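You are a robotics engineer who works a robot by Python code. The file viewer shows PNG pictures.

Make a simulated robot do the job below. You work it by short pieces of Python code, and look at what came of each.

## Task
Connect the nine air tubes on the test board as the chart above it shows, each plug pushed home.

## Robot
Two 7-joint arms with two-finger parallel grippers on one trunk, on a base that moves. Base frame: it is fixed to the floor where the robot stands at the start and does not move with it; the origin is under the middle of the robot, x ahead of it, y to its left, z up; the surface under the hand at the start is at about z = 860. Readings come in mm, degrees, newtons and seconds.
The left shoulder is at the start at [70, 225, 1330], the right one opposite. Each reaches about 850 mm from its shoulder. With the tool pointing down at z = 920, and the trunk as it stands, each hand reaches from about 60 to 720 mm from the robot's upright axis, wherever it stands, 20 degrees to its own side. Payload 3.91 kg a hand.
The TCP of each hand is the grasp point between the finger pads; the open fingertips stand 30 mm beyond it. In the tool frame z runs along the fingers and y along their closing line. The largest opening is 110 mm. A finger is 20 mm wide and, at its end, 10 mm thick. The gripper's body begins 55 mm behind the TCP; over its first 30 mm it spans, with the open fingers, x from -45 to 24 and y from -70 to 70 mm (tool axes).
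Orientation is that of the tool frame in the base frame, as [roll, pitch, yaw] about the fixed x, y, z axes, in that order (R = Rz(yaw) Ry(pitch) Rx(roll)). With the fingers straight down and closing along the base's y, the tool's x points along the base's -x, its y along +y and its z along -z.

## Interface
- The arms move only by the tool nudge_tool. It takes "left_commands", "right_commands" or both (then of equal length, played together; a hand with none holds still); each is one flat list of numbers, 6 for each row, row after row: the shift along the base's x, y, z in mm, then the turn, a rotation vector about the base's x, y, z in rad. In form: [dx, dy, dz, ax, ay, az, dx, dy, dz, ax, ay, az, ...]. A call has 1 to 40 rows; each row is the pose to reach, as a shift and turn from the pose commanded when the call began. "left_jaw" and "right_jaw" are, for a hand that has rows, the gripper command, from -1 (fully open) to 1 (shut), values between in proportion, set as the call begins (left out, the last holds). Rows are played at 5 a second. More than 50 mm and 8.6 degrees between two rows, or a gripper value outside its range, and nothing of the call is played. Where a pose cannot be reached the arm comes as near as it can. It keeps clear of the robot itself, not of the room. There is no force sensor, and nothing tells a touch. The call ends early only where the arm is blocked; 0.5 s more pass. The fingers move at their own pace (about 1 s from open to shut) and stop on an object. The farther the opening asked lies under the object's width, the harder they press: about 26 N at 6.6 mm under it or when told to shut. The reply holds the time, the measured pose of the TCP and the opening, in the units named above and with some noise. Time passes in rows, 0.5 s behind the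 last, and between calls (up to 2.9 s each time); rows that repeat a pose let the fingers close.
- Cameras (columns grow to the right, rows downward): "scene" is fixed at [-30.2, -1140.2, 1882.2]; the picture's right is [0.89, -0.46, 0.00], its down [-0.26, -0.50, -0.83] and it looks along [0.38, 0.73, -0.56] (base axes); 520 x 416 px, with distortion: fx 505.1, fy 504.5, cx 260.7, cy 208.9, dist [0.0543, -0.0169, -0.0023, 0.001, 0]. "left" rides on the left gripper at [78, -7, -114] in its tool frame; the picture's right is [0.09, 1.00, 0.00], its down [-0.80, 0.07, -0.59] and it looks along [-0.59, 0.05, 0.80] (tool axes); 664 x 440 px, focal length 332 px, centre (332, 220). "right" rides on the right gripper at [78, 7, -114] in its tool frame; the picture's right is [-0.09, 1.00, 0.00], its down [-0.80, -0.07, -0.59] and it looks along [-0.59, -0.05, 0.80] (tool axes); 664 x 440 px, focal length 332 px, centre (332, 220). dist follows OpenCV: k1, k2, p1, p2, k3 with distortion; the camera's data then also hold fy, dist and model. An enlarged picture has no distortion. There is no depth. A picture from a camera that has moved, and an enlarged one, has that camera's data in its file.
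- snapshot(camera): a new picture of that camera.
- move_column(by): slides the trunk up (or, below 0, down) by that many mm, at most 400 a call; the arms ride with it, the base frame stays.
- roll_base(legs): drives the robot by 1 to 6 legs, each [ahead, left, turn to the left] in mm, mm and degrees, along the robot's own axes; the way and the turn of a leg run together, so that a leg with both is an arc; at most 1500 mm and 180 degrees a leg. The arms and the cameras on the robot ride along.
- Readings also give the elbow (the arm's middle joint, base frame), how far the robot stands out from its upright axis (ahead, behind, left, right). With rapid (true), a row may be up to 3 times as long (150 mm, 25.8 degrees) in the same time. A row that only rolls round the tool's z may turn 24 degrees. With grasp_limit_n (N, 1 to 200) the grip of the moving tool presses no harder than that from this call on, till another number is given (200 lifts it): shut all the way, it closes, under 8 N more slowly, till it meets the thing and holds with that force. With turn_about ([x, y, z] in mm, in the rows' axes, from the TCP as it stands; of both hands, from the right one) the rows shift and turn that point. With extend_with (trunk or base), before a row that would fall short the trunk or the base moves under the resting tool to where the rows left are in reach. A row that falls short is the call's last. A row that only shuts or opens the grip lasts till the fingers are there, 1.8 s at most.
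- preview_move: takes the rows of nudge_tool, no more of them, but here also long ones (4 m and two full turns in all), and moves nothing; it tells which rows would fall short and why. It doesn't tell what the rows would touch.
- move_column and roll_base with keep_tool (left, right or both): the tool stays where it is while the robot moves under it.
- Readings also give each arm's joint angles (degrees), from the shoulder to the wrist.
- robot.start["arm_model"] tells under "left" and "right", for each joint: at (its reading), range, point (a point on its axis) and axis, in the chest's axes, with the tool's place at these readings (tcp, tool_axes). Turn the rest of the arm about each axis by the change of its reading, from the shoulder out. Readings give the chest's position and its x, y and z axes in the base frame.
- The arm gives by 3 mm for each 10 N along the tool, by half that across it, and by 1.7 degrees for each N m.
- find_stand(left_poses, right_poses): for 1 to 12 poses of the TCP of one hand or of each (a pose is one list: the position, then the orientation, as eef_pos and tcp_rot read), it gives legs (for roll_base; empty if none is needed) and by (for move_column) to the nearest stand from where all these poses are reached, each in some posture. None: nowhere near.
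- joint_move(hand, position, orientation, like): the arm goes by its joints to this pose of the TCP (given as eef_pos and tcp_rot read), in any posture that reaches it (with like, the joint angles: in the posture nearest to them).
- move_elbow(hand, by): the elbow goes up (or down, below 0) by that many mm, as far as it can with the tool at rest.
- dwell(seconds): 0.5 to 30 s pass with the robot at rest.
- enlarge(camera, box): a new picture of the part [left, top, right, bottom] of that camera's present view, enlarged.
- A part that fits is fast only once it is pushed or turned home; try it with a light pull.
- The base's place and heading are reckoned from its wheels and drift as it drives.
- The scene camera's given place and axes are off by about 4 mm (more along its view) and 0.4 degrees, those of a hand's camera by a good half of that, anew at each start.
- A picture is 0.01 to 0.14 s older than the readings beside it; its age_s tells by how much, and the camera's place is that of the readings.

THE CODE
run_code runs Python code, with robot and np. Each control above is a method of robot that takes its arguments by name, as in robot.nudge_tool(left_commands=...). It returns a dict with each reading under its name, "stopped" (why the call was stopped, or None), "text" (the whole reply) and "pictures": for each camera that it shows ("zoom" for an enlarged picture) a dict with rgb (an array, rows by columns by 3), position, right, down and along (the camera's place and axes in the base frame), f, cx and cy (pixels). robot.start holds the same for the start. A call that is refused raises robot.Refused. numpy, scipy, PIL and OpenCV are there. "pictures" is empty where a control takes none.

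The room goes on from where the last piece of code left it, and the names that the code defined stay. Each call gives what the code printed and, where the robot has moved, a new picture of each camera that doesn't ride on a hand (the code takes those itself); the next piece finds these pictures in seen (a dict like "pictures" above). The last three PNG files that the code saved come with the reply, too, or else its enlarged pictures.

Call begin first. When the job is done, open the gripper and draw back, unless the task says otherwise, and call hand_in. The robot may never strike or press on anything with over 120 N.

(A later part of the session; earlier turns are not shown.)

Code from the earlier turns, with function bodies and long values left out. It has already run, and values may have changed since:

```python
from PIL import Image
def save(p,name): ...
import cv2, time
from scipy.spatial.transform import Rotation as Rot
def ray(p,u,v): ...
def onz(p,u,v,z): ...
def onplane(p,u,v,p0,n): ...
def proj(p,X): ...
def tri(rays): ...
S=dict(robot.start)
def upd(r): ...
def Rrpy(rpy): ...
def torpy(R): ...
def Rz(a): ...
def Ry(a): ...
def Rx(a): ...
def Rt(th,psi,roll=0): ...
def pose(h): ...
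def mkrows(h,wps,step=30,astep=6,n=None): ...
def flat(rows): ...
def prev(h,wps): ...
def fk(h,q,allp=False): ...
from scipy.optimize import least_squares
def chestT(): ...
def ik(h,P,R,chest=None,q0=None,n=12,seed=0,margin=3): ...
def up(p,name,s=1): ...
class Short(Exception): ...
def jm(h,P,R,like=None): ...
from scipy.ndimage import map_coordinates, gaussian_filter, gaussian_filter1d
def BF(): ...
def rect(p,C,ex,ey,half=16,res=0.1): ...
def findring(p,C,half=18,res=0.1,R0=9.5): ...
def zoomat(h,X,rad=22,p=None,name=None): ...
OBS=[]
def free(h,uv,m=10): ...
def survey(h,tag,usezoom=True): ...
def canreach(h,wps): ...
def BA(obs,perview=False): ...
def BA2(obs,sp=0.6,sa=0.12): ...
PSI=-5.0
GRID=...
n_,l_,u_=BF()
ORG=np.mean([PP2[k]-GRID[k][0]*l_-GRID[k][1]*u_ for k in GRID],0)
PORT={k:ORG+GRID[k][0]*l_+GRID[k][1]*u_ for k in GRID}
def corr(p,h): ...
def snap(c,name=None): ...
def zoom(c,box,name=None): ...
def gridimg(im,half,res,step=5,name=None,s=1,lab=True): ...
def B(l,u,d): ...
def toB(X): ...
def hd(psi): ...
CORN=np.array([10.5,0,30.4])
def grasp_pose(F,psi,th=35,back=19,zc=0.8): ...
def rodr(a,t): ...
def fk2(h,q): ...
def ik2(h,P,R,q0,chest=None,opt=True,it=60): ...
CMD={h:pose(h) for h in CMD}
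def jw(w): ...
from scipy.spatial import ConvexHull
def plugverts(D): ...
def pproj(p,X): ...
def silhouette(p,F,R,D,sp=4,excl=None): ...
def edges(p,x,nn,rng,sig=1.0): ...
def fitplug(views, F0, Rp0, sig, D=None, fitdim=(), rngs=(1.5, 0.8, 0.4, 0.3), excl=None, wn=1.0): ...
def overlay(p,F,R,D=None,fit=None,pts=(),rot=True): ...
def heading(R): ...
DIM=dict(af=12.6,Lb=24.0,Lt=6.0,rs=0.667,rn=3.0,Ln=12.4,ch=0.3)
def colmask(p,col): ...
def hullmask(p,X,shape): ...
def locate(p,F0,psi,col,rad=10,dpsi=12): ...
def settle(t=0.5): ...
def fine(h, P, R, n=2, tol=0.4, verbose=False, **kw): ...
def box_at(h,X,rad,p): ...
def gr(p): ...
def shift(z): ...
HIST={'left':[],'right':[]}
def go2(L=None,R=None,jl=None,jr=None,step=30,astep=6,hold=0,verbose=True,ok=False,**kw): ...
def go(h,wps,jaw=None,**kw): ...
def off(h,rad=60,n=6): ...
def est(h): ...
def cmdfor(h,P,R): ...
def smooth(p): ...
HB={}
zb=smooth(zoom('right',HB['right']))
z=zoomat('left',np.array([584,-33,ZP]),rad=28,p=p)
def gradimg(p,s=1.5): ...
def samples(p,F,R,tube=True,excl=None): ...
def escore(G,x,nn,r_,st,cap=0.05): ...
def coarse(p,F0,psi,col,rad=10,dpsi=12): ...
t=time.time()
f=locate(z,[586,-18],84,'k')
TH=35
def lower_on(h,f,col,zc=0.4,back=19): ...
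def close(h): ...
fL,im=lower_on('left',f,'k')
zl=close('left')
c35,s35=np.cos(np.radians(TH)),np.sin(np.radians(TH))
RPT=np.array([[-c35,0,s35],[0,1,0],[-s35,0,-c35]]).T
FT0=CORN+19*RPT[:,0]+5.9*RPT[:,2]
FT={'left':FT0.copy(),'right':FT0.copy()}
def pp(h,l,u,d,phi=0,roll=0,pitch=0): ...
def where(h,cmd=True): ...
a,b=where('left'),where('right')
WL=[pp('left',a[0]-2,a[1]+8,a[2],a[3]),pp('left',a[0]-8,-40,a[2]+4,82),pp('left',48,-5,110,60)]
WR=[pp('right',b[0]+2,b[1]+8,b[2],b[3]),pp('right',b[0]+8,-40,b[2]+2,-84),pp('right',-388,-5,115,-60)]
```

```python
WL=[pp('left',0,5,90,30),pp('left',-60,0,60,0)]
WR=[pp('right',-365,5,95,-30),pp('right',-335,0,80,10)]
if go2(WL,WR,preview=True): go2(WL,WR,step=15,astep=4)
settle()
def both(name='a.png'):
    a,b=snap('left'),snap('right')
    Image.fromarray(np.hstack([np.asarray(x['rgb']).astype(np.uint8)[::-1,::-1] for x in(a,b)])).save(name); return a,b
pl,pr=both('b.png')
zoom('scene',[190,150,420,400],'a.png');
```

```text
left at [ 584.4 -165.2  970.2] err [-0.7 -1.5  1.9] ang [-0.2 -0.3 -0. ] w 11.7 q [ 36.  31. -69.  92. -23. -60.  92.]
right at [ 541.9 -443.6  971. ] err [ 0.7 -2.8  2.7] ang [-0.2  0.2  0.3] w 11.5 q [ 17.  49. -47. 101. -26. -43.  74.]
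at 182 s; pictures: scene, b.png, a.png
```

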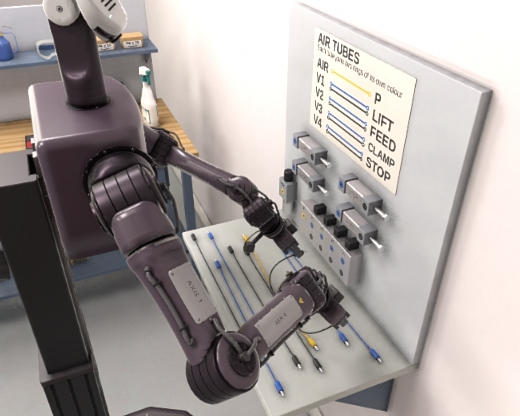

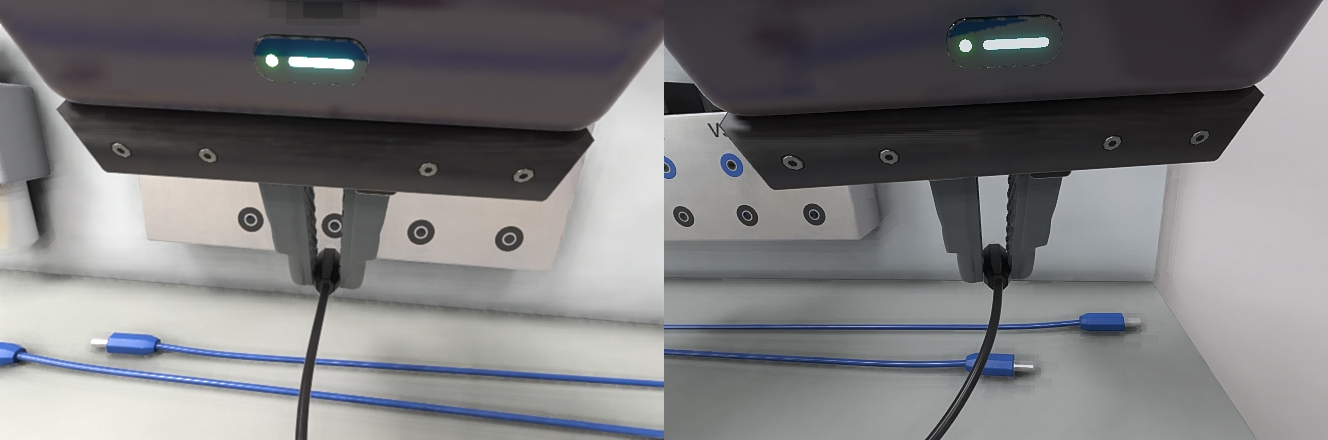

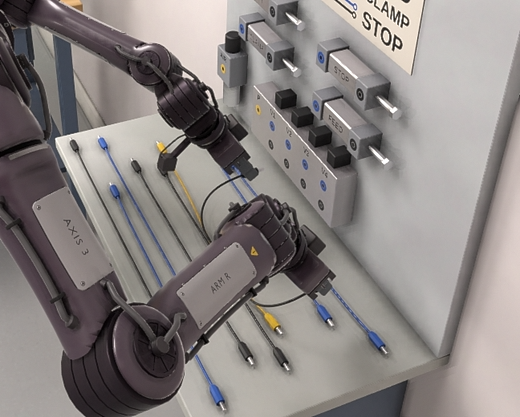

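```python
def img(p): return np.asarray(p['rgb']).astype(np.uint8)[::-1,::-1]
zL=zoom('left',HB['left']); zR=zoom('right',HB['right'])
Image.fromarray(np.vstack([np.hstack([img(zl)[:,130:530],img(zL)[:,130:530]]),np.hstack([img(zb)[:,130:530],img(zR)[:,130:530]])])).save('a.png')
```

```text
at 182 s; pictures: a.png
```

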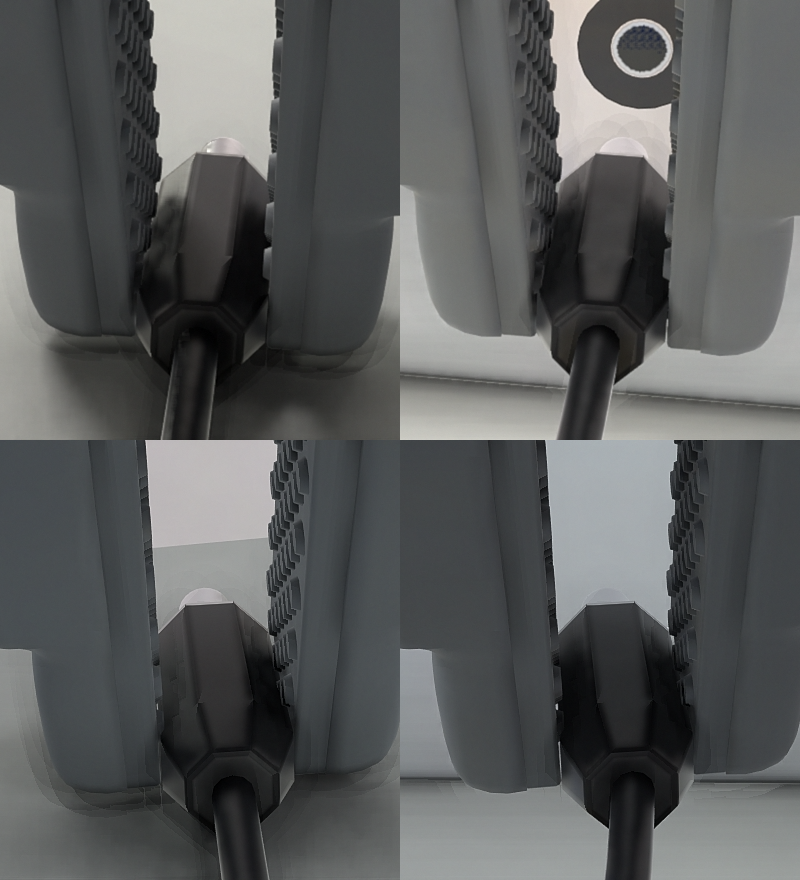

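```python
WL=[pp('left',-60,0,40,0),pp('left',-60,0,25,0)]
WR=[pp('right',-330,30,80,25),pp('right',-320,50,75,38)]
if go2(WL,WR,preview=True): go2(WL,WR,step=8,astep=4)
settle()
pl,pr=both('b.png')
zL=zoomat('left',B(-60,0,18),rad=20,p=pl); zR=zoomat('right',B(-60,0,18),rad=20,p=pr)
P_,R_=pose('left'); F_=P_+R_@FT['left']; Rp_=R_@RPT
Image.fromarray(np.hstack([overlay(zL,F_,Rp_,pts=[PORT['V2k']]),overlay(zR,F_,Rp_,pts=[PORT['V2k']])])).save('a.png')
```

```text
left at [ 620.5 -168.3  968.8] err [ 0.6 -1.5  0.5] ang [-0.1 -0.1  0. ] w 11.7 q [ 38.  27. -66.  85. -25. -58.  90.]
right at [ 551.4 -439.6 1020.2] err [-0.5 -0.6  1.9] ang [-0.1  0.2  0. ] w 11.5 q [ 27.  54. -45. 100. -45. -22.  63.]
at 185 s; pictures: scene, b.png, a.png
```

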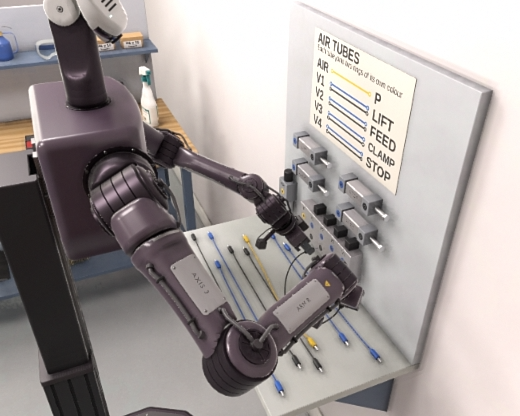

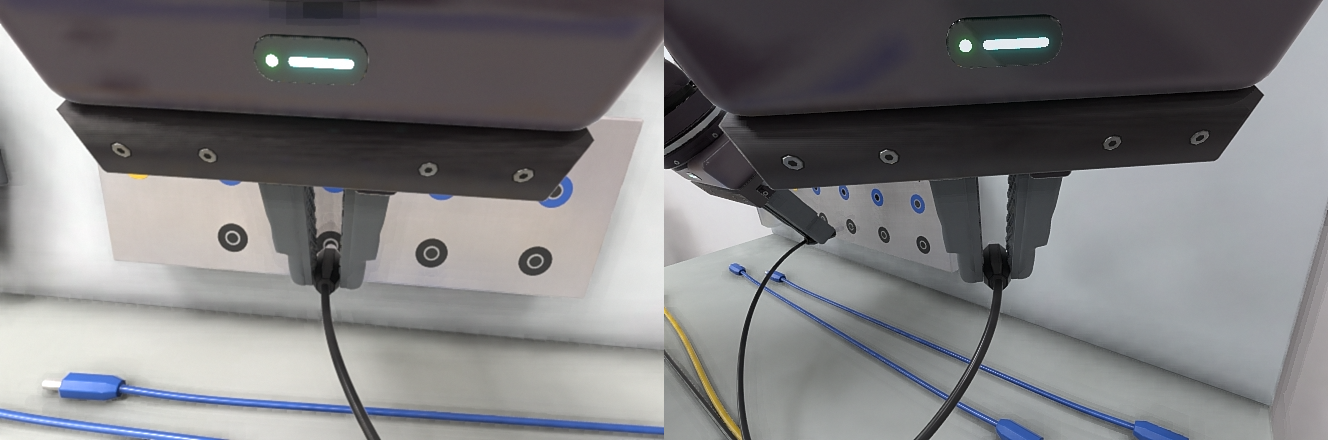

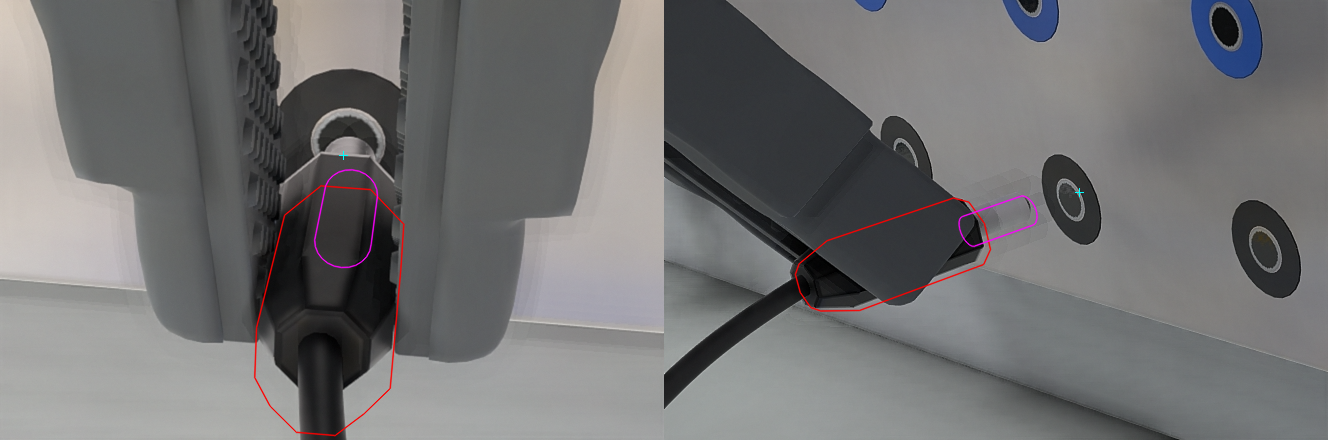

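```python
with np.printoptions(precision=3):
    for h in('left','right'):
        oo=list({o['tag']:o for o in OBS if o['h']==h}.values())
        print(h,np.array([np.r_[o['tcp'][1].T@(o['o']-o['tcp'][0]),Rot.from_matrix(o['tcp'][1].T@o['Rc']).as_rotvec(degrees=True)] for o in oo]))
    for q in (pl,zL,zl,pr,zR):
        print(q['tcp'][1].T@(q['position']-q['tcp'][0]),q['f'],q['cx'],q['cy'],q['age_s'])
    print(pose('left')[0]-CMD['left'][0],off('left'))
    print(pproj(zl,zl['tcp'][0]+zl['tcp'][1]@FT0),pproj(zL,F_))
```

```text
left [[  76.366   -7.506 -114.132  -29.512  -26.858   81.896]
 [  76.605   -6.908 -114.456  -29.439  -27.049   81.844]
 [  78.161   -6.55  -114.898  -29.51   -26.951   81.766]
 [  76.715   -5.161 -114.722  -29.437  -27.257   81.728]
 [  78.195   -7.392 -114.308  -29.43   -26.994   81.825]
 [  75.777   -6.291 -114.293  -29.422  -26.974   81.818]
 [  79.412   -8.127 -113.833  -29.556  -26.97    81.876]
 [  78.713   -6.056 -114.305  -29.388  -26.904   81.779]
 [  77.108   -7.462 -112.985  -29.52   -26.758   81.807]
 [  76.383   -7.523 -114.666  -29.587  -27.017   81.849]
 [  78.597   -4.613 -113.622  -29.538  -27.038   81.756]]
right [[  76.635    6.161 -114.936  -27.425  -30.195   91.461]
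 [  79.432    8.561 -112.809  -27.555  -30.089   91.42 ]
 [  77.502    8.748 -114.194  -27.536  -30.058   91.458]
 [  77.408    6.688 -113.359  -27.64   -30.155   91.491]
 [  78.877    7.201 -115.076  -27.713  -30.253   91.312]
 [  78.129    7.399 -113.315  -27.56   -30.217   91.53 ]
 [  77.711    5.899 -115.112  -27.572  -30.187   91.605]
 [  77.712    8.26  -114.074  -27.672  -30.134   91.432]
 [  78.303    8.053 -113.67   -27.752  -30.189   91.402]
 [  78.084    8.647 -113.619  -27.355  -30.18    91.591]
 [  78.507    8.453 -112.852  -27.677  -30.117   91.494]]
[  75.923   -7.909 -118.845] 331.8 332.0 220.0 0.023
[  75.923   -7.909 -118.845] 1656.5 309.5 424.7 0.023
[  77.487   -8.511 -116.95 ] 1604.3 305.4 420.7 0.044
[  81.602    7.797 -114.354] 331.8 332.0 220.0 0.042
[  81.602    7.797 -114.354] 1972.9 -604.5 279.5 0.042
[ 0.452 -1.611  0.632] [-0.065 -1.487  1.232 -0.139 -0.189  0.014]
[321.086 223.534] [320.574 197.411]
at 185 s; pictures: none, as the robot has not moved
```

```python
NOM={}
for h,y in(('left',-7),('right',7)):
    oo=list({o['tag']:o for o in OBS if o['h']==h}.values())
    NOM[h]=(np.array([78.,y,-114]),Rot.from_matrix([o['tcp'][1].T@o['Rc'] for o in oo]).mean().as_matrix())
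OBS2=[]
for o in OBS:
    q=dict(o); P_,R_=o['tcp']; q['o']=(o['o']+P_+R_@NOM[o['h']][0])/2
    q['Rc']=Rot.from_matrix([o['Rc'],R_@NOM[o['h']][1]]).mean().as_matrix(); OBS2.append(q)
m,PP3,e,V,s=BA2(OBS2,sp=0.4,sa=0.06)
with np.printoptions(precision=2):
    print(m,'rms',e.std(0),'sd',np.sqrt(np.diag(np.linalg.inv(s.jac.T@s.jac)))[:12],np.array(list(V.values())).std(0))
    O3=np.mean([PP3[k]-GRID[k][0]*l_-GRID[k][1]*u_ for k in GRID],0); print(O3,ORG,np.abs(np.array([O3+PORT[k]-ORG-PP3[k] for k in GRID])).max(0))
CAMT={}
for i,h in enumerate(('left','right')):
    CAMT[h]=(NOM[h][0]+NOM[h][1]@m[i,:3],NOM[h][1]@Rot.from_rotvec(np.radians(m[i,3:])).as_matrix()); print(h,CAMT[h][0])
def seat(p,h,P,R):
    q={k:v for k,v in p.items()}; q['position']=P+R@CAMT[h][0]; q['right'],q['down'],q['along']=(R@CAMT[h][1]).T; q['tcp']=(P,R); q['h']=h; return q
LASTP={}
def corr(p,h):
    if h=='scene': return p
    if h not in LASTP or np.abs(LASTP[h]-p['position']).max()>0.3:
        Rm=Rot.from_matrix(np.c_[p['right'],p['down'],p['along']]).as_matrix()@NOM[h][1].T; Pm=p['position']-Rm@NOM[h][0]
        HIST[h].append((CMD[h][0],CMD[h][1],Pm-CMD[h][0],np.degrees(Rot.from_matrix(Rm@CMD[h][1].T).as_rotvec())))
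    LASTP[h]=np.array(p['position']); return seat(p,h,*est(h))
def smooth(p): return p
ims=[]
for h in('left','right'):
    z=zoom(h,HB[h]); P_,R_=z['tcp']
    ims.append(np.hstack([gridimg(rect(z,P_+R_@np.array([10.5,0,20]),-R_[:,1],R_[:,2],(20,17.5),0.08),(20,17.5),0.08)[:438],overlay(z,P_+R_@FT0,R_@RPT)[:438,130:530]]))
Image.fromarray(np.vstack(ims)).save('a.png')
```

```text
[[-0.89  1.3  -3.02 -0.01 -0.26  0.03]
 [-0.25 -1.08 -2.02  0.19  0.09  0.14]] rms [0.01 0.01] sd [0.41 0.47 0.42 0.05 0.05 0.04 0.39 0.49 0.4  0.05 0.05 0.04] [0.31 0.34 0.29 0.03 0.03 0.03]
[ 677.58 -111.57  943.04] [ 677.81 -111.62  943.24] [0.25 0.24 0.28]
left [  78.7   -8.  -117.2]
right [  80.1    6.9 -115. ]
at 185 s; pictures: a.png
```

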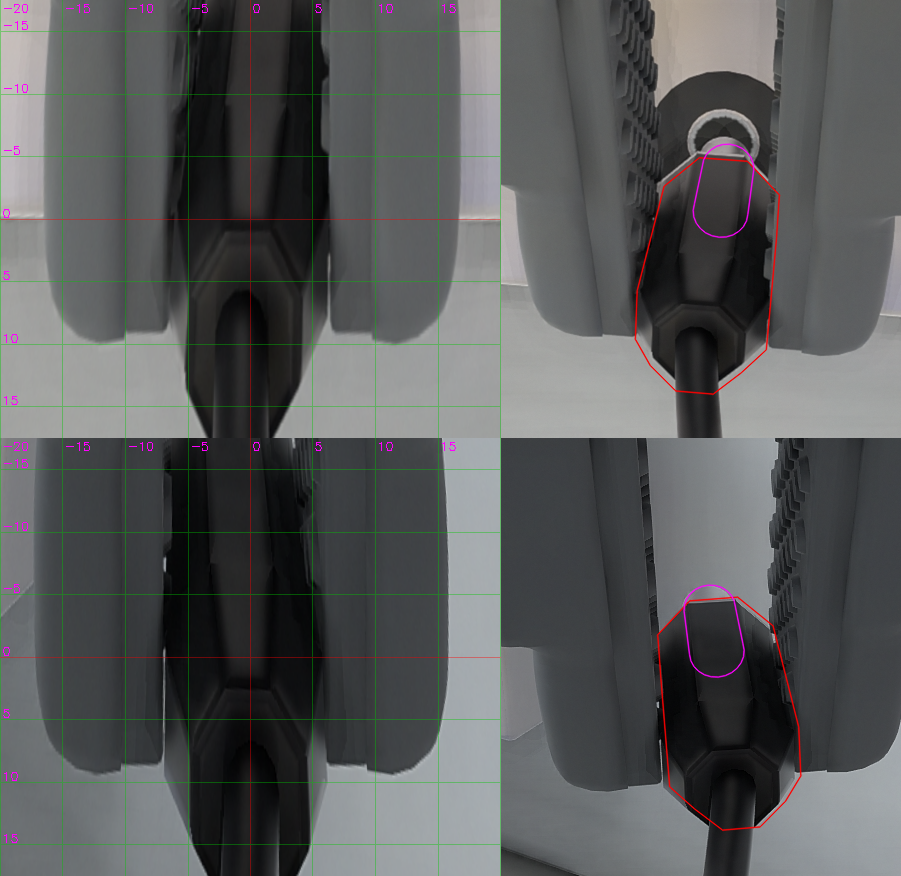

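```python
CAMT['right'][0][1]-=0.6; CAMT['left'][0][1]-=0.1
ORG=O3.copy(); PORT={k:B(*GRID[k],0) for k in GRID}
import itertools
def boxv(x,y,z): return np.array(list(itertools.product(x,y,z)),float)
def occluders(h,tcp=None,holding=True):
    P,R=tcp or est(h); w=S[h+'_grip_width']/2; o=[]
    for sg in(-1,1):
        o.append(P+boxv((-11,11),(sg*(w-0.3),sg*(w+11.5)),(0,31))@R.T); o.append(P+boxv((-11.5,11.5),(sg*(w-0.3),sg*(w+17)),(-60,3))@R.T)
    o.append(P+boxv((-45,25),(-62,62),(-85,-53))@R.T)
    if holding:
        Vv=plugverts(DIM)*[1,1.1,1.1]; X=P+R@FT[h]+Vv@(R@RPT).T; o+=[X[:24],X[24:]]
    return o
def occmask(p,occ,grow=3):
    H,Wd=p['rgb'].shape[:2]; M=np.zeros((H,Wd),np.uint8)
    for X in occ:
        if ((X-p['position'])@p['along']).min()<5: continue
        uv=np.clip(pproj(p,X),-2e4,2e4); cv2.fillConvexPoly(M,np.round(uv[ConvexHull(uv).vertices]).astype(np.int32),1)
    return cv2.dilate(M,np.ones((2*grow+1,2*grow+1),np.uint8))
RADII=[(9.5,1),(4.42,-1)]
def ring2(p,C,M=None,rad=4.0,radii=None,col='k'):
    # returns the point on the port plane where the ring's centre is seen
    radii=radii or RADII
    g=gaussian_filter(np.log(np.asarray(p['rgb']).astype(float)[...,2 if col=='y' else 0]+20),0.8); H,Wd=g.shape
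    an=np.linspace(0,2*np.pi,72,endpoint=False); dirs=np.cos(an)[:,None]*l_+np.sin(an)[:,None]*u_
    def samp(X):
        uv=pproj(p,X); v=map_coordinates(g,[uv[...,1],uv[...,0]],order=1,mode='nearest')
        ii=np.round(uv).astype(int); ok=(ii[...,0]>1)&(ii[...,0]<Wd-2)&(ii[...,1]>1)&(ii[...,1]<H-2)
        if M is not None: ok&=M[np.clip(ii[...,1],0,H-1),np.clip(ii[...,0],0,Wd-1)]==0
        return v,ok
    sh=np.arange(-rad,rad+.01,0.25); Cg=C+sh[:,None,None]*l_+sh[None,:,None]*u_; tot=0
    for r,sg in radii:
        a,oa=samp(Cg[:,:,None,:]+(r+.35)*dirs); b,ob=samp(Cg[:,:,None,:]+(r-.35)*dirs); tot=tot+(np.clip(sg*(a-b),-.3,.3)*(oa&ob)).sum(-1)
    i,j=np.unravel_index(tot.argmax(),tot.shape); C=Cg[i,j].copy(); ts=np.arange(-.6,.61,.03)
    for it in range(3):
        A=[];y=[]
        for r,sg in radii:
            v,ok=samp(C+(r+ts)[None,:,None]*dirs[:,None,:]); d=sg*gaussian_filter1d(v,3,axis=1,order=1,mode='nearest'); m_=d.argmax(1)
            k=ok[:,8:-8].all(1)&(m_>2)&(m_<len(ts)-3)&(d.max(1)>0.008)
            A.append(np.c_[np.cos(an),np.sin(an)][k]); y.append(ts[m_][k])
        A=np.vstack(A);y=np.concatenate(y)
        if len(y)<12: return None
        s=least_squares(lambda x:A@x-y,[0,0],loss='cauchy',f_scale=0.06); C=C+s.x[0]*l_+s.x[1]*u_
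    inl=np.abs(s.fun)<0.15
    return dict(X=C,n=int(inl.sum()),rms=float(np.sqrt(np.mean(s.fun[inl]**2))) if inl.any() else 9,bias=y-A@s.x)
def pcol(k): return 'y' if k in('AIR','P') else k[-1]
def anchor(p,k,Xseen):
    q=dict(p); q['position']=p['position']+PORT[k]-Xseen; return q
pl=snap('left'); zL=zoomat('left',B(-60,0,18),rad=20,p=pl); pr=snap('right'); zR=zoomat('right',B(-60,0,18),rad=20,p=pr)
occ=occluders('left')
with np.printoptions(precision=2):
    for k in('V1k','V3k','V4k'):
        zz=zoomat('left',PORT[k],p=pl); a=ring2(zz,PORT[k]); b=findring(zz,PORT[k]); print(k,toB(a['X'])[:2]-GRID[k],a['n'],a['rms'],toB(b['X'])[:2]-GRID[k],b['r'],np.median(a['bias'][:70]),np.median(a['bias'][-70:]))
    rl=ring2(zL,PORT['V2k'],occmask(zL,occ)); print('own',toB(rl['X']),rl['n'],rl['rms'])
    rr=ring2(zR,PORT['V2k'],occmask(zR,occ)); print('side',toB(rr['X']),rr['n'],rr['rms'])
aL=anchor(zL,'V2k',rl['X']); aR=anchor(zR,'V2k',rr['X'])
P_,R_=est('left'); F_=P_+R_@FT0+PORT['V2k']-rl['X']; Rp_=R_@RPT; print(toB(F_))
Image.fromarray(np.hstack([overlay(aL,F_,Rp_,pts=[PORT['V2k']]),overlay(aR,F_,Rp_,pts=[PORT['V2k']])])).save('a.png')
Image.fromarray(cv2.resize(np.hstack([img(aR)[130:330,110:450]]),None,fx=3,fy=3,interpolation=cv2.INTER_CUBIC)).save('b.png')
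```

```text
V1k [-0.51  0.34] 97 0.07760865996415418 [-0.57  0.29] 9.415555555555551 -0.08547627363184479 0.11575561902802814
V3k [-0.29  0.26] 103 0.08181852468481927 [-0.22  0.23] 9.415555555555553 -0.08975304388404119 0.09636590846136991
V4k [-0.1   0.23] 113 0.08110807054432047 [-0.06  0.19] 9.427777777777777 -0.0812096768248392 0.09896648163566066
own [-60.42   0.32  -0.  ] 47 0.07094118969357778
side [-61.17  -0.36  -0.  ] 112 0.0789352202344087
[-61.2   1.8  24.1]
at 185 s; pictures: a.png, b.png
```

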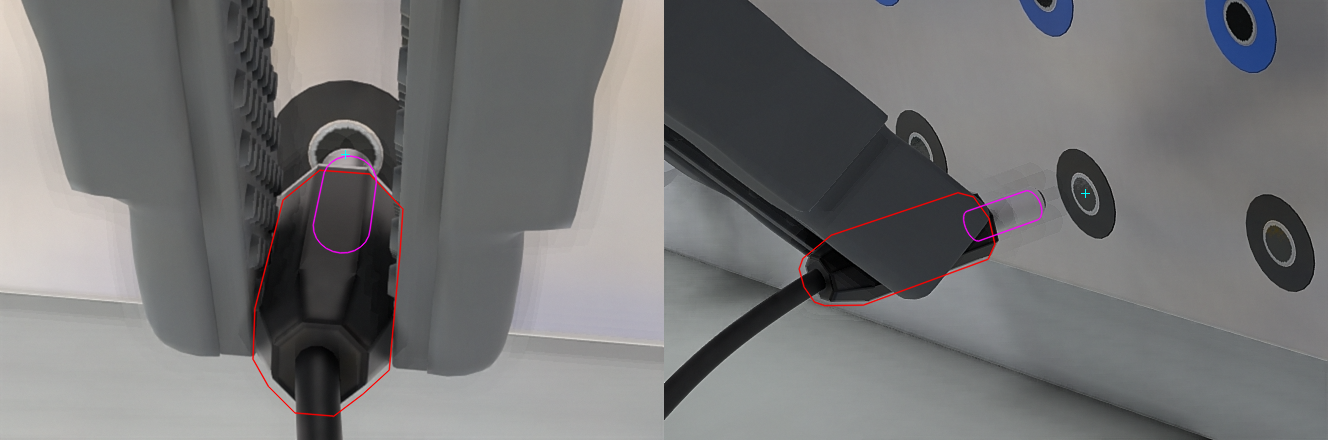

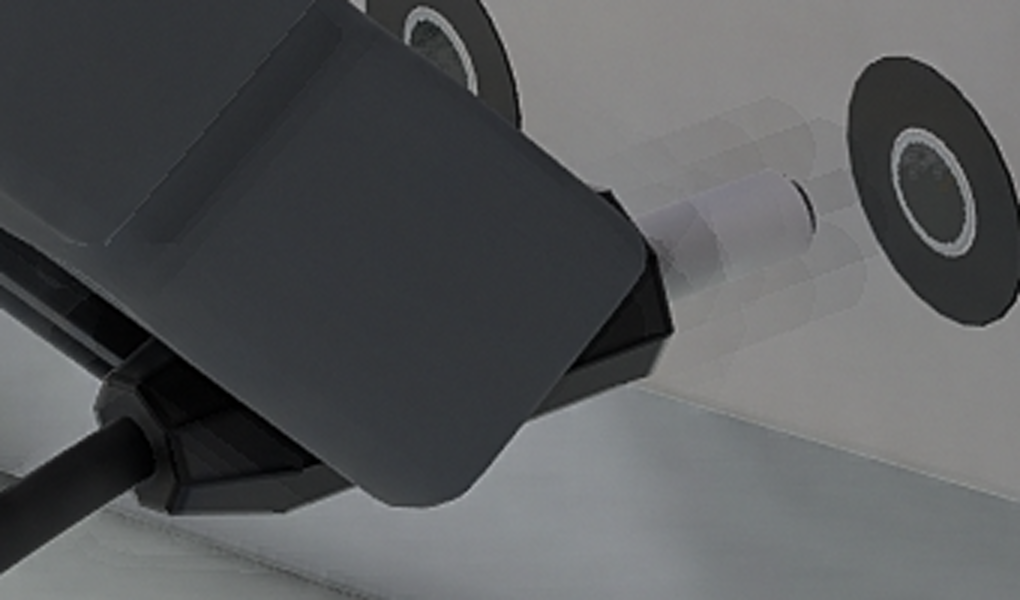

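```python
RADII=[(9.43,1),(4.5,-1)]
def fingers(h,tcp):
    P,R=tcp; w=S[h+'_grip_width']/2; o=[]
    for sg in(-1,1):
        o.append(P+boxv((-10.5,10.5),(sg*(w-0.2),sg*(w+11)),(-40,30.4))@R.T)
    return o
def mkexcl(views,occ,grow=4):
    Ms={id(p):occmask(p,occ,grow) for p in views}
    def ex(p,x,Xp):
        M=Ms[id(p)]; i,j=int(round(x[0])),int(round(x[1]))
        return not(0<=i<M.shape[1] and 0<=j<M.shape[0]) or M[j,i]>0
    return ex
def plugerr(F,R,k):
    b=toB(F+12*R[:,0]); return np.r_[b[:2]-GRID[k],toB(F)[2],heading(R)-PSI,np.degrees(np.arcsin(R[2,0]))]
tcpL=(P_+PORT['V2k']-rl['X'],R_)
ex=mkexcl([aL,aR],fingers('left',tcpL))
f2=fitplug([aL,aR],F_,Rp_,[1.5,.5,1,1,1.5,.5],rngs=(.8,.5,.3,.3),excl=ex)
f1=fitplug([aL],F_,Rp_,[1.5,.5,.5,1,.5,.5],rngs=(.8,.5,.3,.3),excl=ex)
with np.printoptions(precision=2):
    for f in(f2,f1): print(f['x'],plugerr(f['F'],f['R'],'V2k'),f['cost'])
Image.fromarray(cv2.resize(np.hstack([overlay(aL,f2['F'],f2['R'],fit=f2)[60:,200:460],overlay(aR,f2['F'],f2['R'],fit=f2)[60:,110:470]]),None,fx=2,fy=2,interpolation=cv2.INTER_CUBIC)).save('a.png')
```

```text
[ 0.82  0.22  0.5   0.06 -0.05  0.75] [-0.8   2.35 23.26  0.75  0.2 ] 0.4976053754317062
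[ 2.03  0.28 -0.07  0.11 -0.39  0.73] [-0.74  1.85 22.05  0.74  0.54] 0.6563639879220696
at 185 s; pictures: a.png
```

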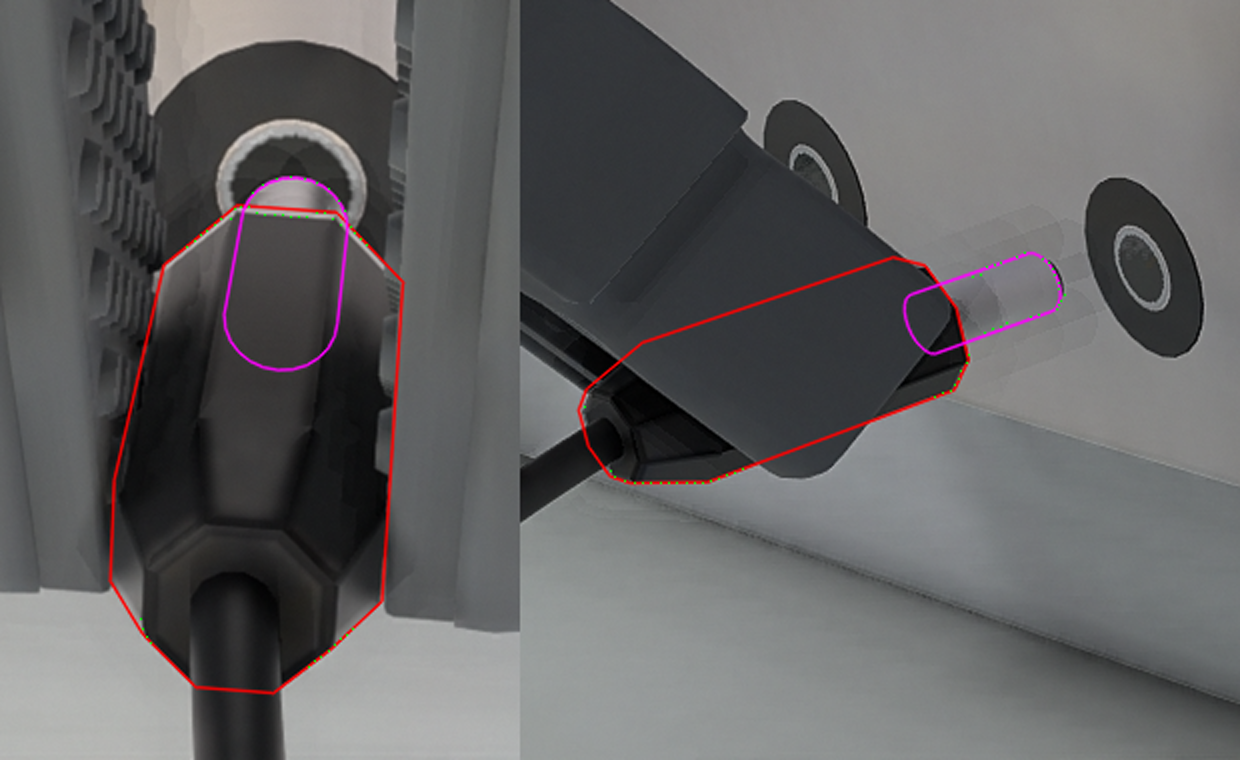

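```python
RP={'left':RPT.copy(),'right':RPT.copy()}
FT['left']=tcpL[1].T@(f2['F']-tcpL[0]); print(FT['left'],FT0)
def other(h): return 'left' if h=='right' else 'right'
def measure(h,k,side=True,refit=False,rad=3.0,name='a.png'):
    P_,R_=est(h); d=toB(P_+R_@FT[h])[2]; C=PORT[k]-n_*max(d-6,8)
    pa=snap(h); za=zoomat(h,C,rad=20,p=pa); P_,R_=za['tcp']; occ=occluders(h,(P_,R_))
    ra=ring2(za,PORT[k],occmask(za,occ),rad=rad,col=pcol(k)); out={}
    dl=np.zeros(3) if ra is None or ra['n']<18 else PORT[k]-ra['X']
    za=dict(za); za['position']=za['position']+dl; tcp=(P_+dl,R_); F=tcp[0]+R_@FT[h]; Rp=R_@RP[h]; views=[za]
    out['own']=plugerr(F,Rp,k); msg='own %s n=%s shift %s'%(np.round(out['own'],2),ra and ra['n'],np.round(toB(ORG+dl)[:2],2))
    if side:
        zs=zoomat(other(h),C,rad=20); rs=ring2(zs,PORT[k],occmask(zs,occluders(h,tcp)),rad=4,col=pcol(k))
        if rs is not None and rs['n']>25:
            zs=anchor(zs,k,rs['X'])
        else: msg+=' NO SIDE RING'
        views.append(zs)
    f=None
    if refit:
        ex=mkexcl(views,fingers(h,tcp))
        f=fitplug(views,F,Rp,[1.5,.5,1,1,1.5,.5] if side else [1.5,.5,.4,1,.5,.5],rngs=(.8,.5,.3,.3),excl=ex); F,Rp=f['F'],f['R']
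        out['fit']=plugerr(F,Rp,k); out['FT']=R_.T@(F-tcp[0]); out['RP']=R_.T@Rp
        with np.printoptions(precision=2): msg+=' | fit %s x %s cost %.2f'%(out['fit'],f['x'],f['cost'])
    with np.printoptions(precision=2): print(k,msg)
    out['im']=np.hstack([overlay(v,F,Rp,fit=f,pts=[PORT[k]])[:,100:560] for v in views]); out['views']=views; out['n']=ra['n'] if ra else 0
    if name: Image.fromarray(out['im']).save(name)
    return out
def shift_cmd(h,dl=0,du=0,dd=0):
    return (CMD[h][0]+dl*l_+du*u_-dd*n_,CMD[h][1])
e=plugerr(f2['F'],f2['R'],'V2k')
go('left',[shift_cmd('left',-e[0],-e[1],2),shift_cmd('left',-e[0],-e[1],15.5-e[2])],step=2.5,hold=1)
settle()
o=measure('left','V2k',refit=True)
```

```text
[-9.4  0.2 36.5] [-8.4  0.  36.5]
left at [ 627.8 -167.6  967.8] err [ 0.1 -0.9  1.9] ang [-0.2 -0.1 -0. ] w 11.7 q [ 38.  27. -66.  83. -25. -56.  89.]
V2k own [-0.1 -0.1 15.6  0.   0.1] n=42 shift [ 0.4 -0.6] | fit [ 0.08 -0.2  15.39  0.65  0.32] x [ 0.24 -0.   -0.11  0.36 -0.19  0.63] cost 0.31
at 188 s; pictures: scene, a.png
```

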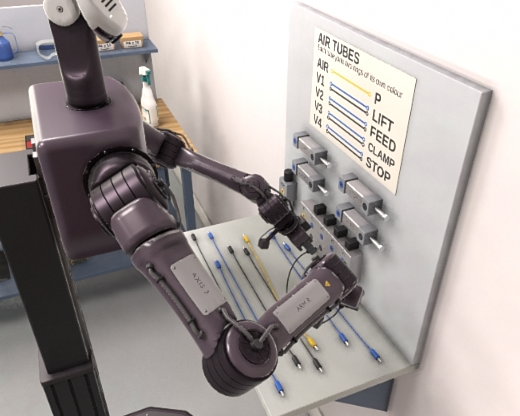

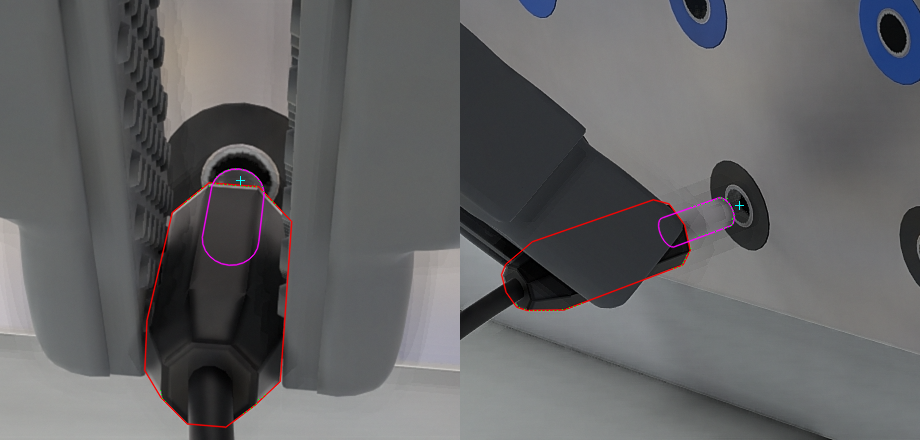

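```python
def look(h,k,side=True):
    C=PORT[k]-n_*10; v=[zoomat(h,C,rad=20)]
    if side: v.append(zoomat(other(h),C,rad=20))
    return v
ims=[]
for dd in (-8,-5,-3):
    go('left',shift_cmd('left',0,0,dd),step=1.5,hold=1)
    v=look('left','V2k'); ims.append(np.vstack([img(v[0])[60:,170:500],img(v[1])[100:340,170:500]]))
    print(where('left'),where('left',False))
Image.fromarray(np.hstack(ims)).save('a.png')
```

```text
left at [ 633.9 -168.8  966.8] err [-1.8 -1.4  0.9] ang [-0.2  0.  -0.1] w 11.7 q [ 39.  26. -65.  81. -25. -56.  89.]
[-59.   -1.6   8.2   0. ] [-60.7  -0.8   9.9  -0.1]
left at [ 638.4 -169.1  967.6] err [-2.3 -1.3  1.7] ang [-0.1  0.   0. ] w 11.7 q [ 39.  25. -65.  80. -25. -55.  88.]
[-59.   -1.6   3.2   0. ] [-60.5   0.    5.4   0. ]
left at [ 639.9 -167.6  968.4] err [-3.8  0.5  2.5] ang [-0.1  0.3 -0.1] w 11.7 q [ 39.  25. -65.  79. -26. -55.  88.]
[-59.   -1.6   0.2   0. ] [-59.    0.7   4.1  -0.1]
at 191 s; pictures: scene, a.png
```

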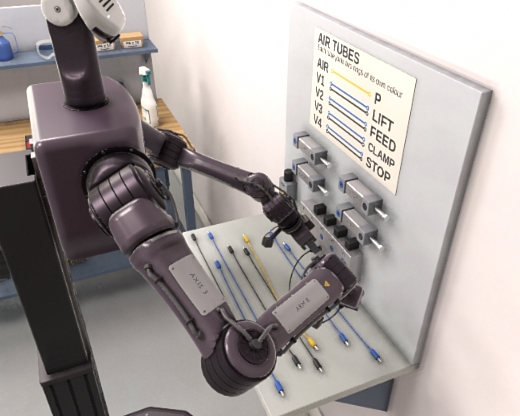

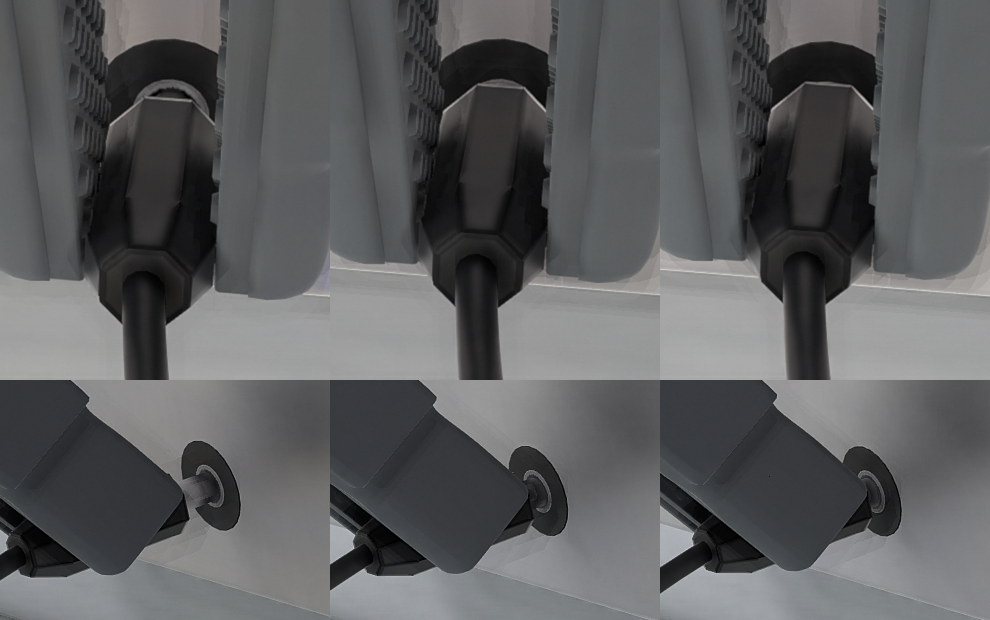

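```python
ims=[]
for dd in (-2,-2):
    go('left',shift_cmd('left',0,0,dd),step=1,hold=1)
    v=look('left','V2k'); ims.append(np.vstack([img(v[0])[60:,170:500],img(v[1])[100:340,170:500]]))
    print(where('left'),where('left',False))
Image.fromarray(cv2.resize(np.hstack(ims),None,fx=1.5,fy=1.5)).save('a.png')
```

```text
left at [ 642.7 -170.4  968.9] err [-3.  -2.2  3. ] ang [ 0.1 -0.   0.2] w 11.7 q [ 40.  24. -65.  78. -26. -55.  88.]
[-59.   -1.6  -1.8   0. ] [-61.3   1.3   1.    0.2]
left at [ 641.8 -169.   967.6] err [-5.9 -0.6  1.7] ang [0.1 0.2 0.1] w 11.7 q [ 40.  24. -65.  78. -26. -55.  88.]
[-59.   -1.6  -3.8   0. ] [-60.1  -0.1   2.1   0.1]
at 193 s; pictures: scene, a.png
```

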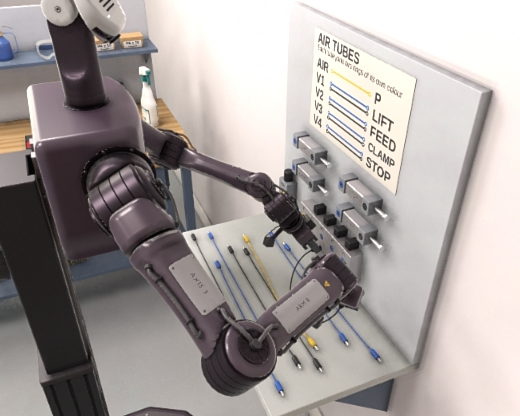

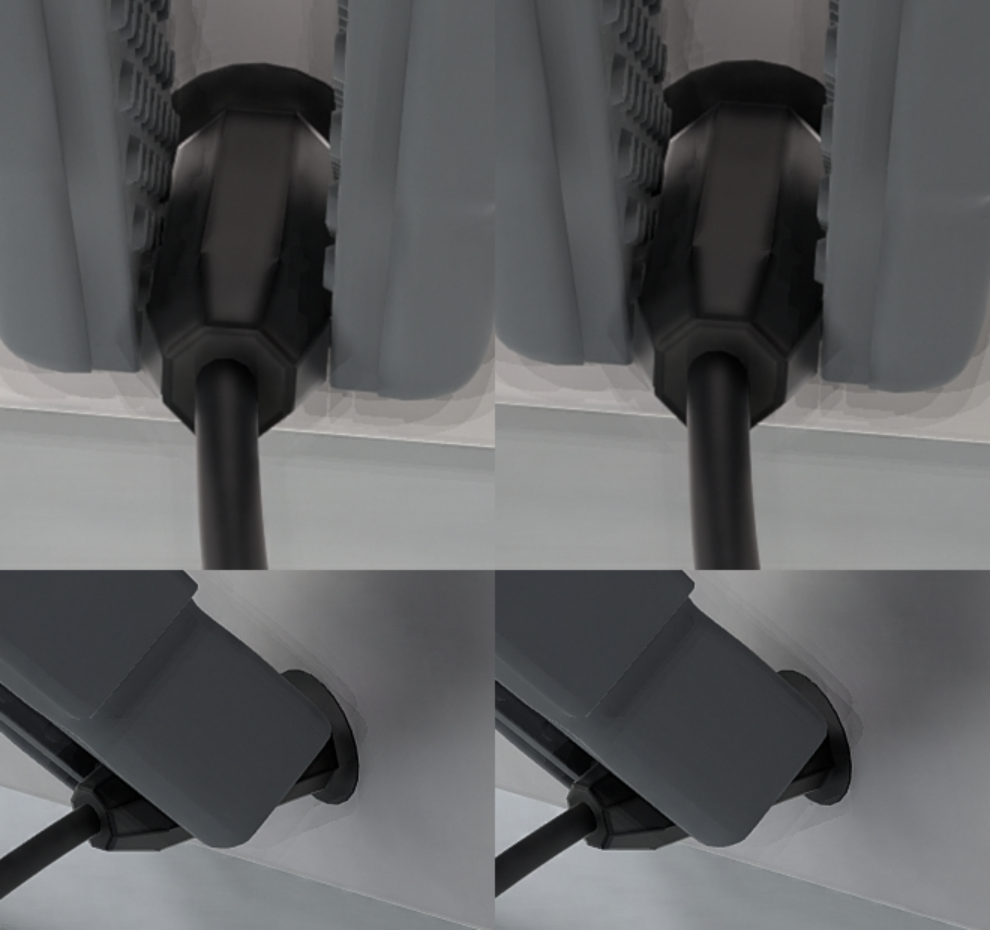

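```python
def gap(p,k,occ=(),d0=1.0,show=None):
    # depth of a plug sitting in port k, from a picture anchored on its ring
    F=PORT[k]-n_*d0; Rp=Rz(PSI); Vv=plugverts(DIM)[:24]*[1,1.1,1.1]
    r=ring2(p,PORT[k],occmask(p,list(occ)+[F+Vv@Rp.T]),rad=3,radii=RADII[:1],col=pcol(k))
    q=anchor(p,k,r['X']) if r else p
    f=fitplug([q],F,Rp,[3,.3,.3,3,1.5,1.5],rngs=(1.0,.6,.4,.3),excl=mkexcl([q],occ) if len(occ) else None,wn=0)
    return toB(f['F'])[2],r and r['n'],f,q
def gapS(h,k):
    z=zoomat(other(h),PORT[k]-n_*10,rad=20); R_=est(h)[1]; tcp=(PORT[k]-n_*0.5-R_@FT[h],R_)
    g,n,f,q=gap(z,k,fingers(h,tcp)); return g,n,f,q
g,n,f,q=gapS('left','V2k'); print(g,n,f['x']); ims=[overlay(q,f['F'],f['R'],fit=f)[100:340,170:500]]
for dd in (4,2,1.5):
    go('left',shift_cmd('left',0,0,dd),step=1.5,hold=1)
    g,n,f,q=gapS('left','V2k'); print(where('left'),round(g,2),n); ims.append(img(q)[100:340,170:500])
Image.fromarray(cv2.resize(np.vstack([np.hstack(ims[:2]),np.hstack(ims[2:])]),None,fx=1.5,fy=1.5)).save('a.png')
```

```text
0.7688514426506944 24 [ 0.2  0.1  0.1  0.3 -0.   0.8]
left at [ 641.9 -169.   967.5] err [-1.8 -0.9  1.6] ang [-0.1  0.   0. ] w 11.7 q [ 40.  25. -65.  79. -26. -55.  88.]
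[-59.   -1.6   0.2   0. ] 0.53 21
left at [ 641.9 -169.1  967.5] err [ 0.2 -1.2  1.6] ang [0.  0.1 0.3] w 11.7 q [ 39.  25. -65.  79. -26. -55.  88.]
[-59.   -1.6   2.2   0. ] 0.54 20
left at [ 641.8 -169.   967.4] err [ 1.6 -1.2  1.5] ang [-0.2 -0.2  0.1] w 11.7 q [ 39.  25. -65.  80. -25. -56.  88.]
[-59.   -1.6   3.7   0. ] 0.53 14
at 195 s; pictures: scene, a.png
```

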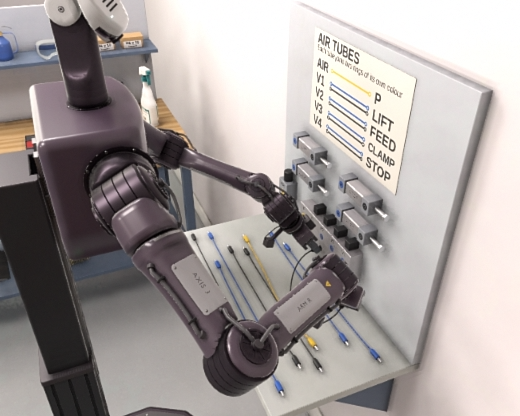

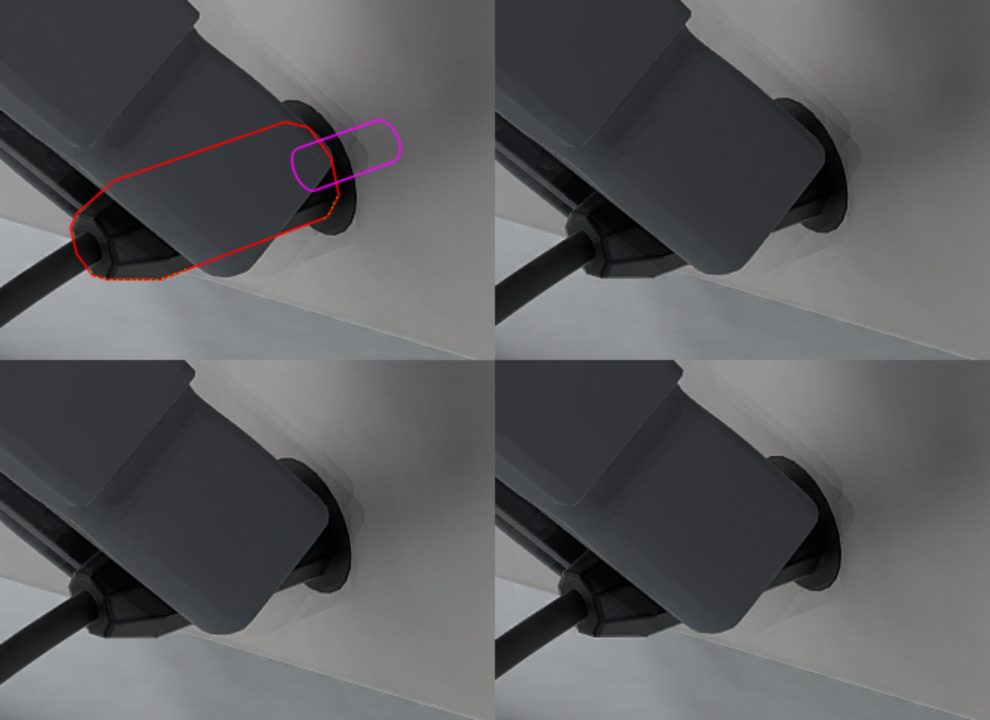

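```python
def campose(h,l,u,d,phi,th):
    R=Rt(th,PSI+phi); return B(l,u,d)-R@CAMT[h][0],R
def back(h,dist):
    return (CMD[h][0]-dist*CMD[h][1][:,2],CMD[h][1])
go('left',shift_cmd('left',0,0,-2.2),hold=1,verbose=False)
go('left',CMD['left'],jaw=jw(26),hold=5)
go('left',[back('left',30),back('left',90)],step=12)
WL=[pp('left',0,150,90,-20),campose('left',90,240,200,-40,45)]
WR=[pp('right',-290,120,70,15),pp('right',-245,172,45,0)]
if go2(WL,WR,preview=True): go2(WL,WR,step=20,astep=5)
go('right',pp('right',-245,172,25,0),step=4,hold=1)
settle()
pl,pr=both('b.png')
o=measure('right','FEEDk',refit=True)
```

```text
left at [ 642.2 -168.8  965.8] err [-0.2 -0.8 -0.1] ang [-0.1  0.   0. ] w 25.4 q [ 39.  25. -65.  79. -25. -55.  88.]
left at [ 591.8 -164.9 1042.2] err [ 0.8 -1.4  2.6] ang [-0.1  0.  -0.1] w 25.4 q [ 32.  28. -51.  99. -43. -69.  96.]
left at [ 589.7  -98.3 1157. ] err [-0.1 -1.6  1.2] ang [-0.   0.1 -0.1] w 25.4 q [ 26.  46. -26. 113. -62. -28.  72.]
right at [ 585.8 -350.5 1141.7] err [ 2.1 -1.2  1.6] ang [-0.2  0.   0.2] w 11.5 q [ 56.  34. -58. 104. -84. -55. 140.]
right at [ 602.7 -351.6 1140.5] err [-0.9 -0.6  0.4] ang [-0.1  0.2  0.3] w 11.5 q [ 62.  34. -66. 100. -78. -50. 138.]
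FEEDk own [ 0.2  0.5 24.9  0.2 -0.1] n=59 shift [ 0.9 -0. ] | fit [ 0.2   2.4  26.97  0.66  2.7 ] x [-2.02 -0.09  1.27  0.05 -2.83  0.42] cost 0.51
at 205 s; pictures: scene, b.png, a.png
```

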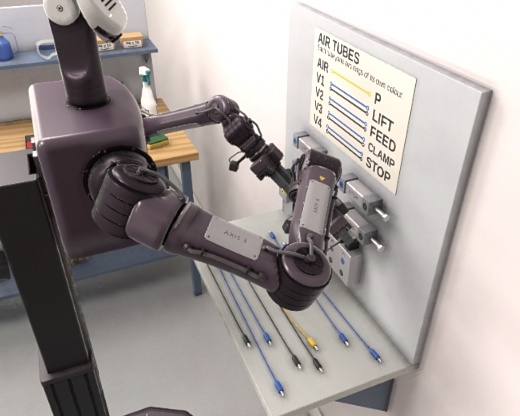

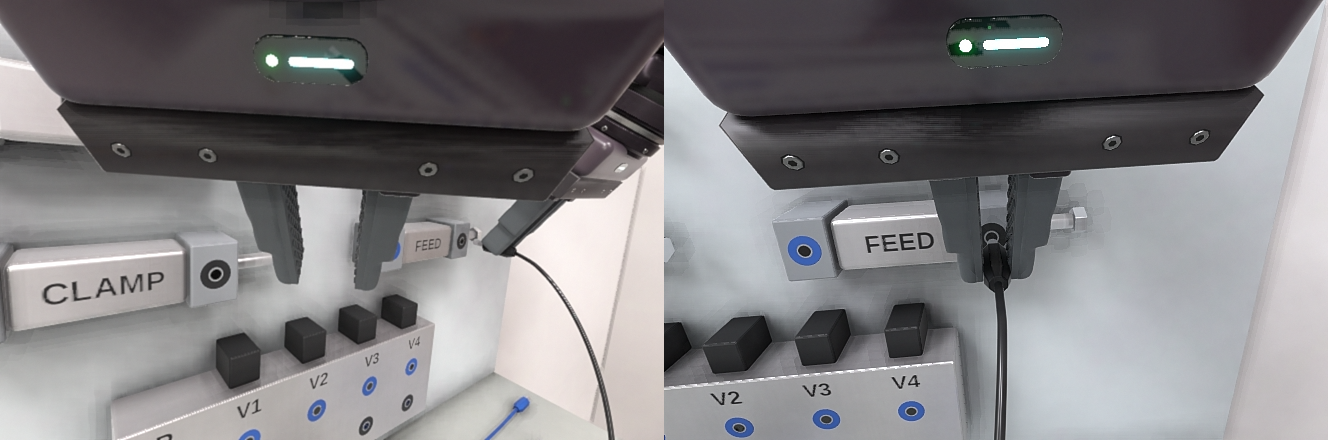

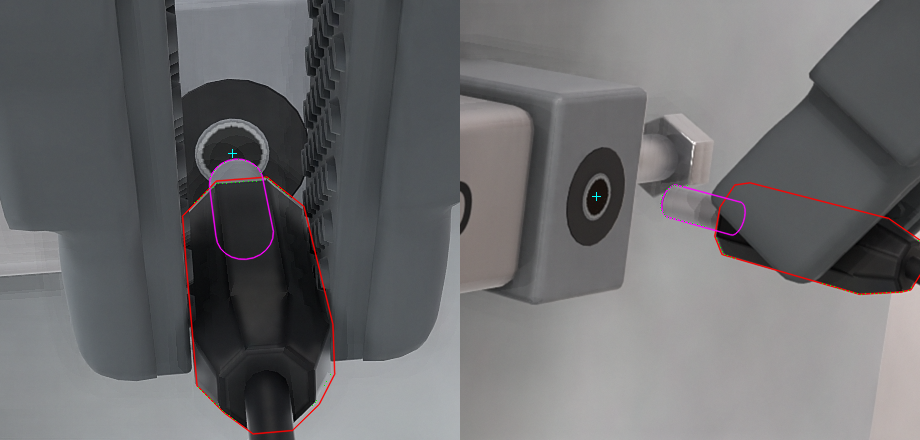

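```python
zR2=zoom('right',HB['right'])
Image.fromarray(np.hstack([img(zb)[:,130:530],img(zR2)[:,130:530]])).save('b.png')
def adopt(h,o): FT[h]=o['FT']; RP[h]=o['RP']
def realign(h,k,e,dtarget,backoff=2,rot=True):
    # turn about the nipple tip to square the plug, shift it onto the axis, approach from behind
    P,R=CMD[h]; tip=P+R@(FT[h]+12*RP[h][:,0])
    dR=Rot.from_rotvec(np.radians(e[4])*l_).as_matrix()@Rz(-e[3]*0.5) if rot else np.eye(3)
    R2=dR@R; P2=tip+dR@(P-tip)-e[0]*l_-e[1]*u_
    start=max(e[2]+backoff,dtarget+7)
    go(h,[(P2-(start-e[2])*n_,R2),(P2-(dtarget-e[2])*n_,R2)],step=2.5,hold=1,verbose=False); settle()
adopt('right',o)
realign('right','FEEDk',o['fit'],17)
o=measure('right','FEEDk',refit=True)
```

```text
FEEDk own [-0.3  0.5 16.8  0.3 -0. ] n=45 shift [0.8 0.4] | fit [-0.36  0.03 15.91 -0.05 -0.12] x [ 0.92  0.02 -0.43 -0.03  0.11 -0.33] cost 0.40
at 207 s; pictures: scene, b.png, a.png
```

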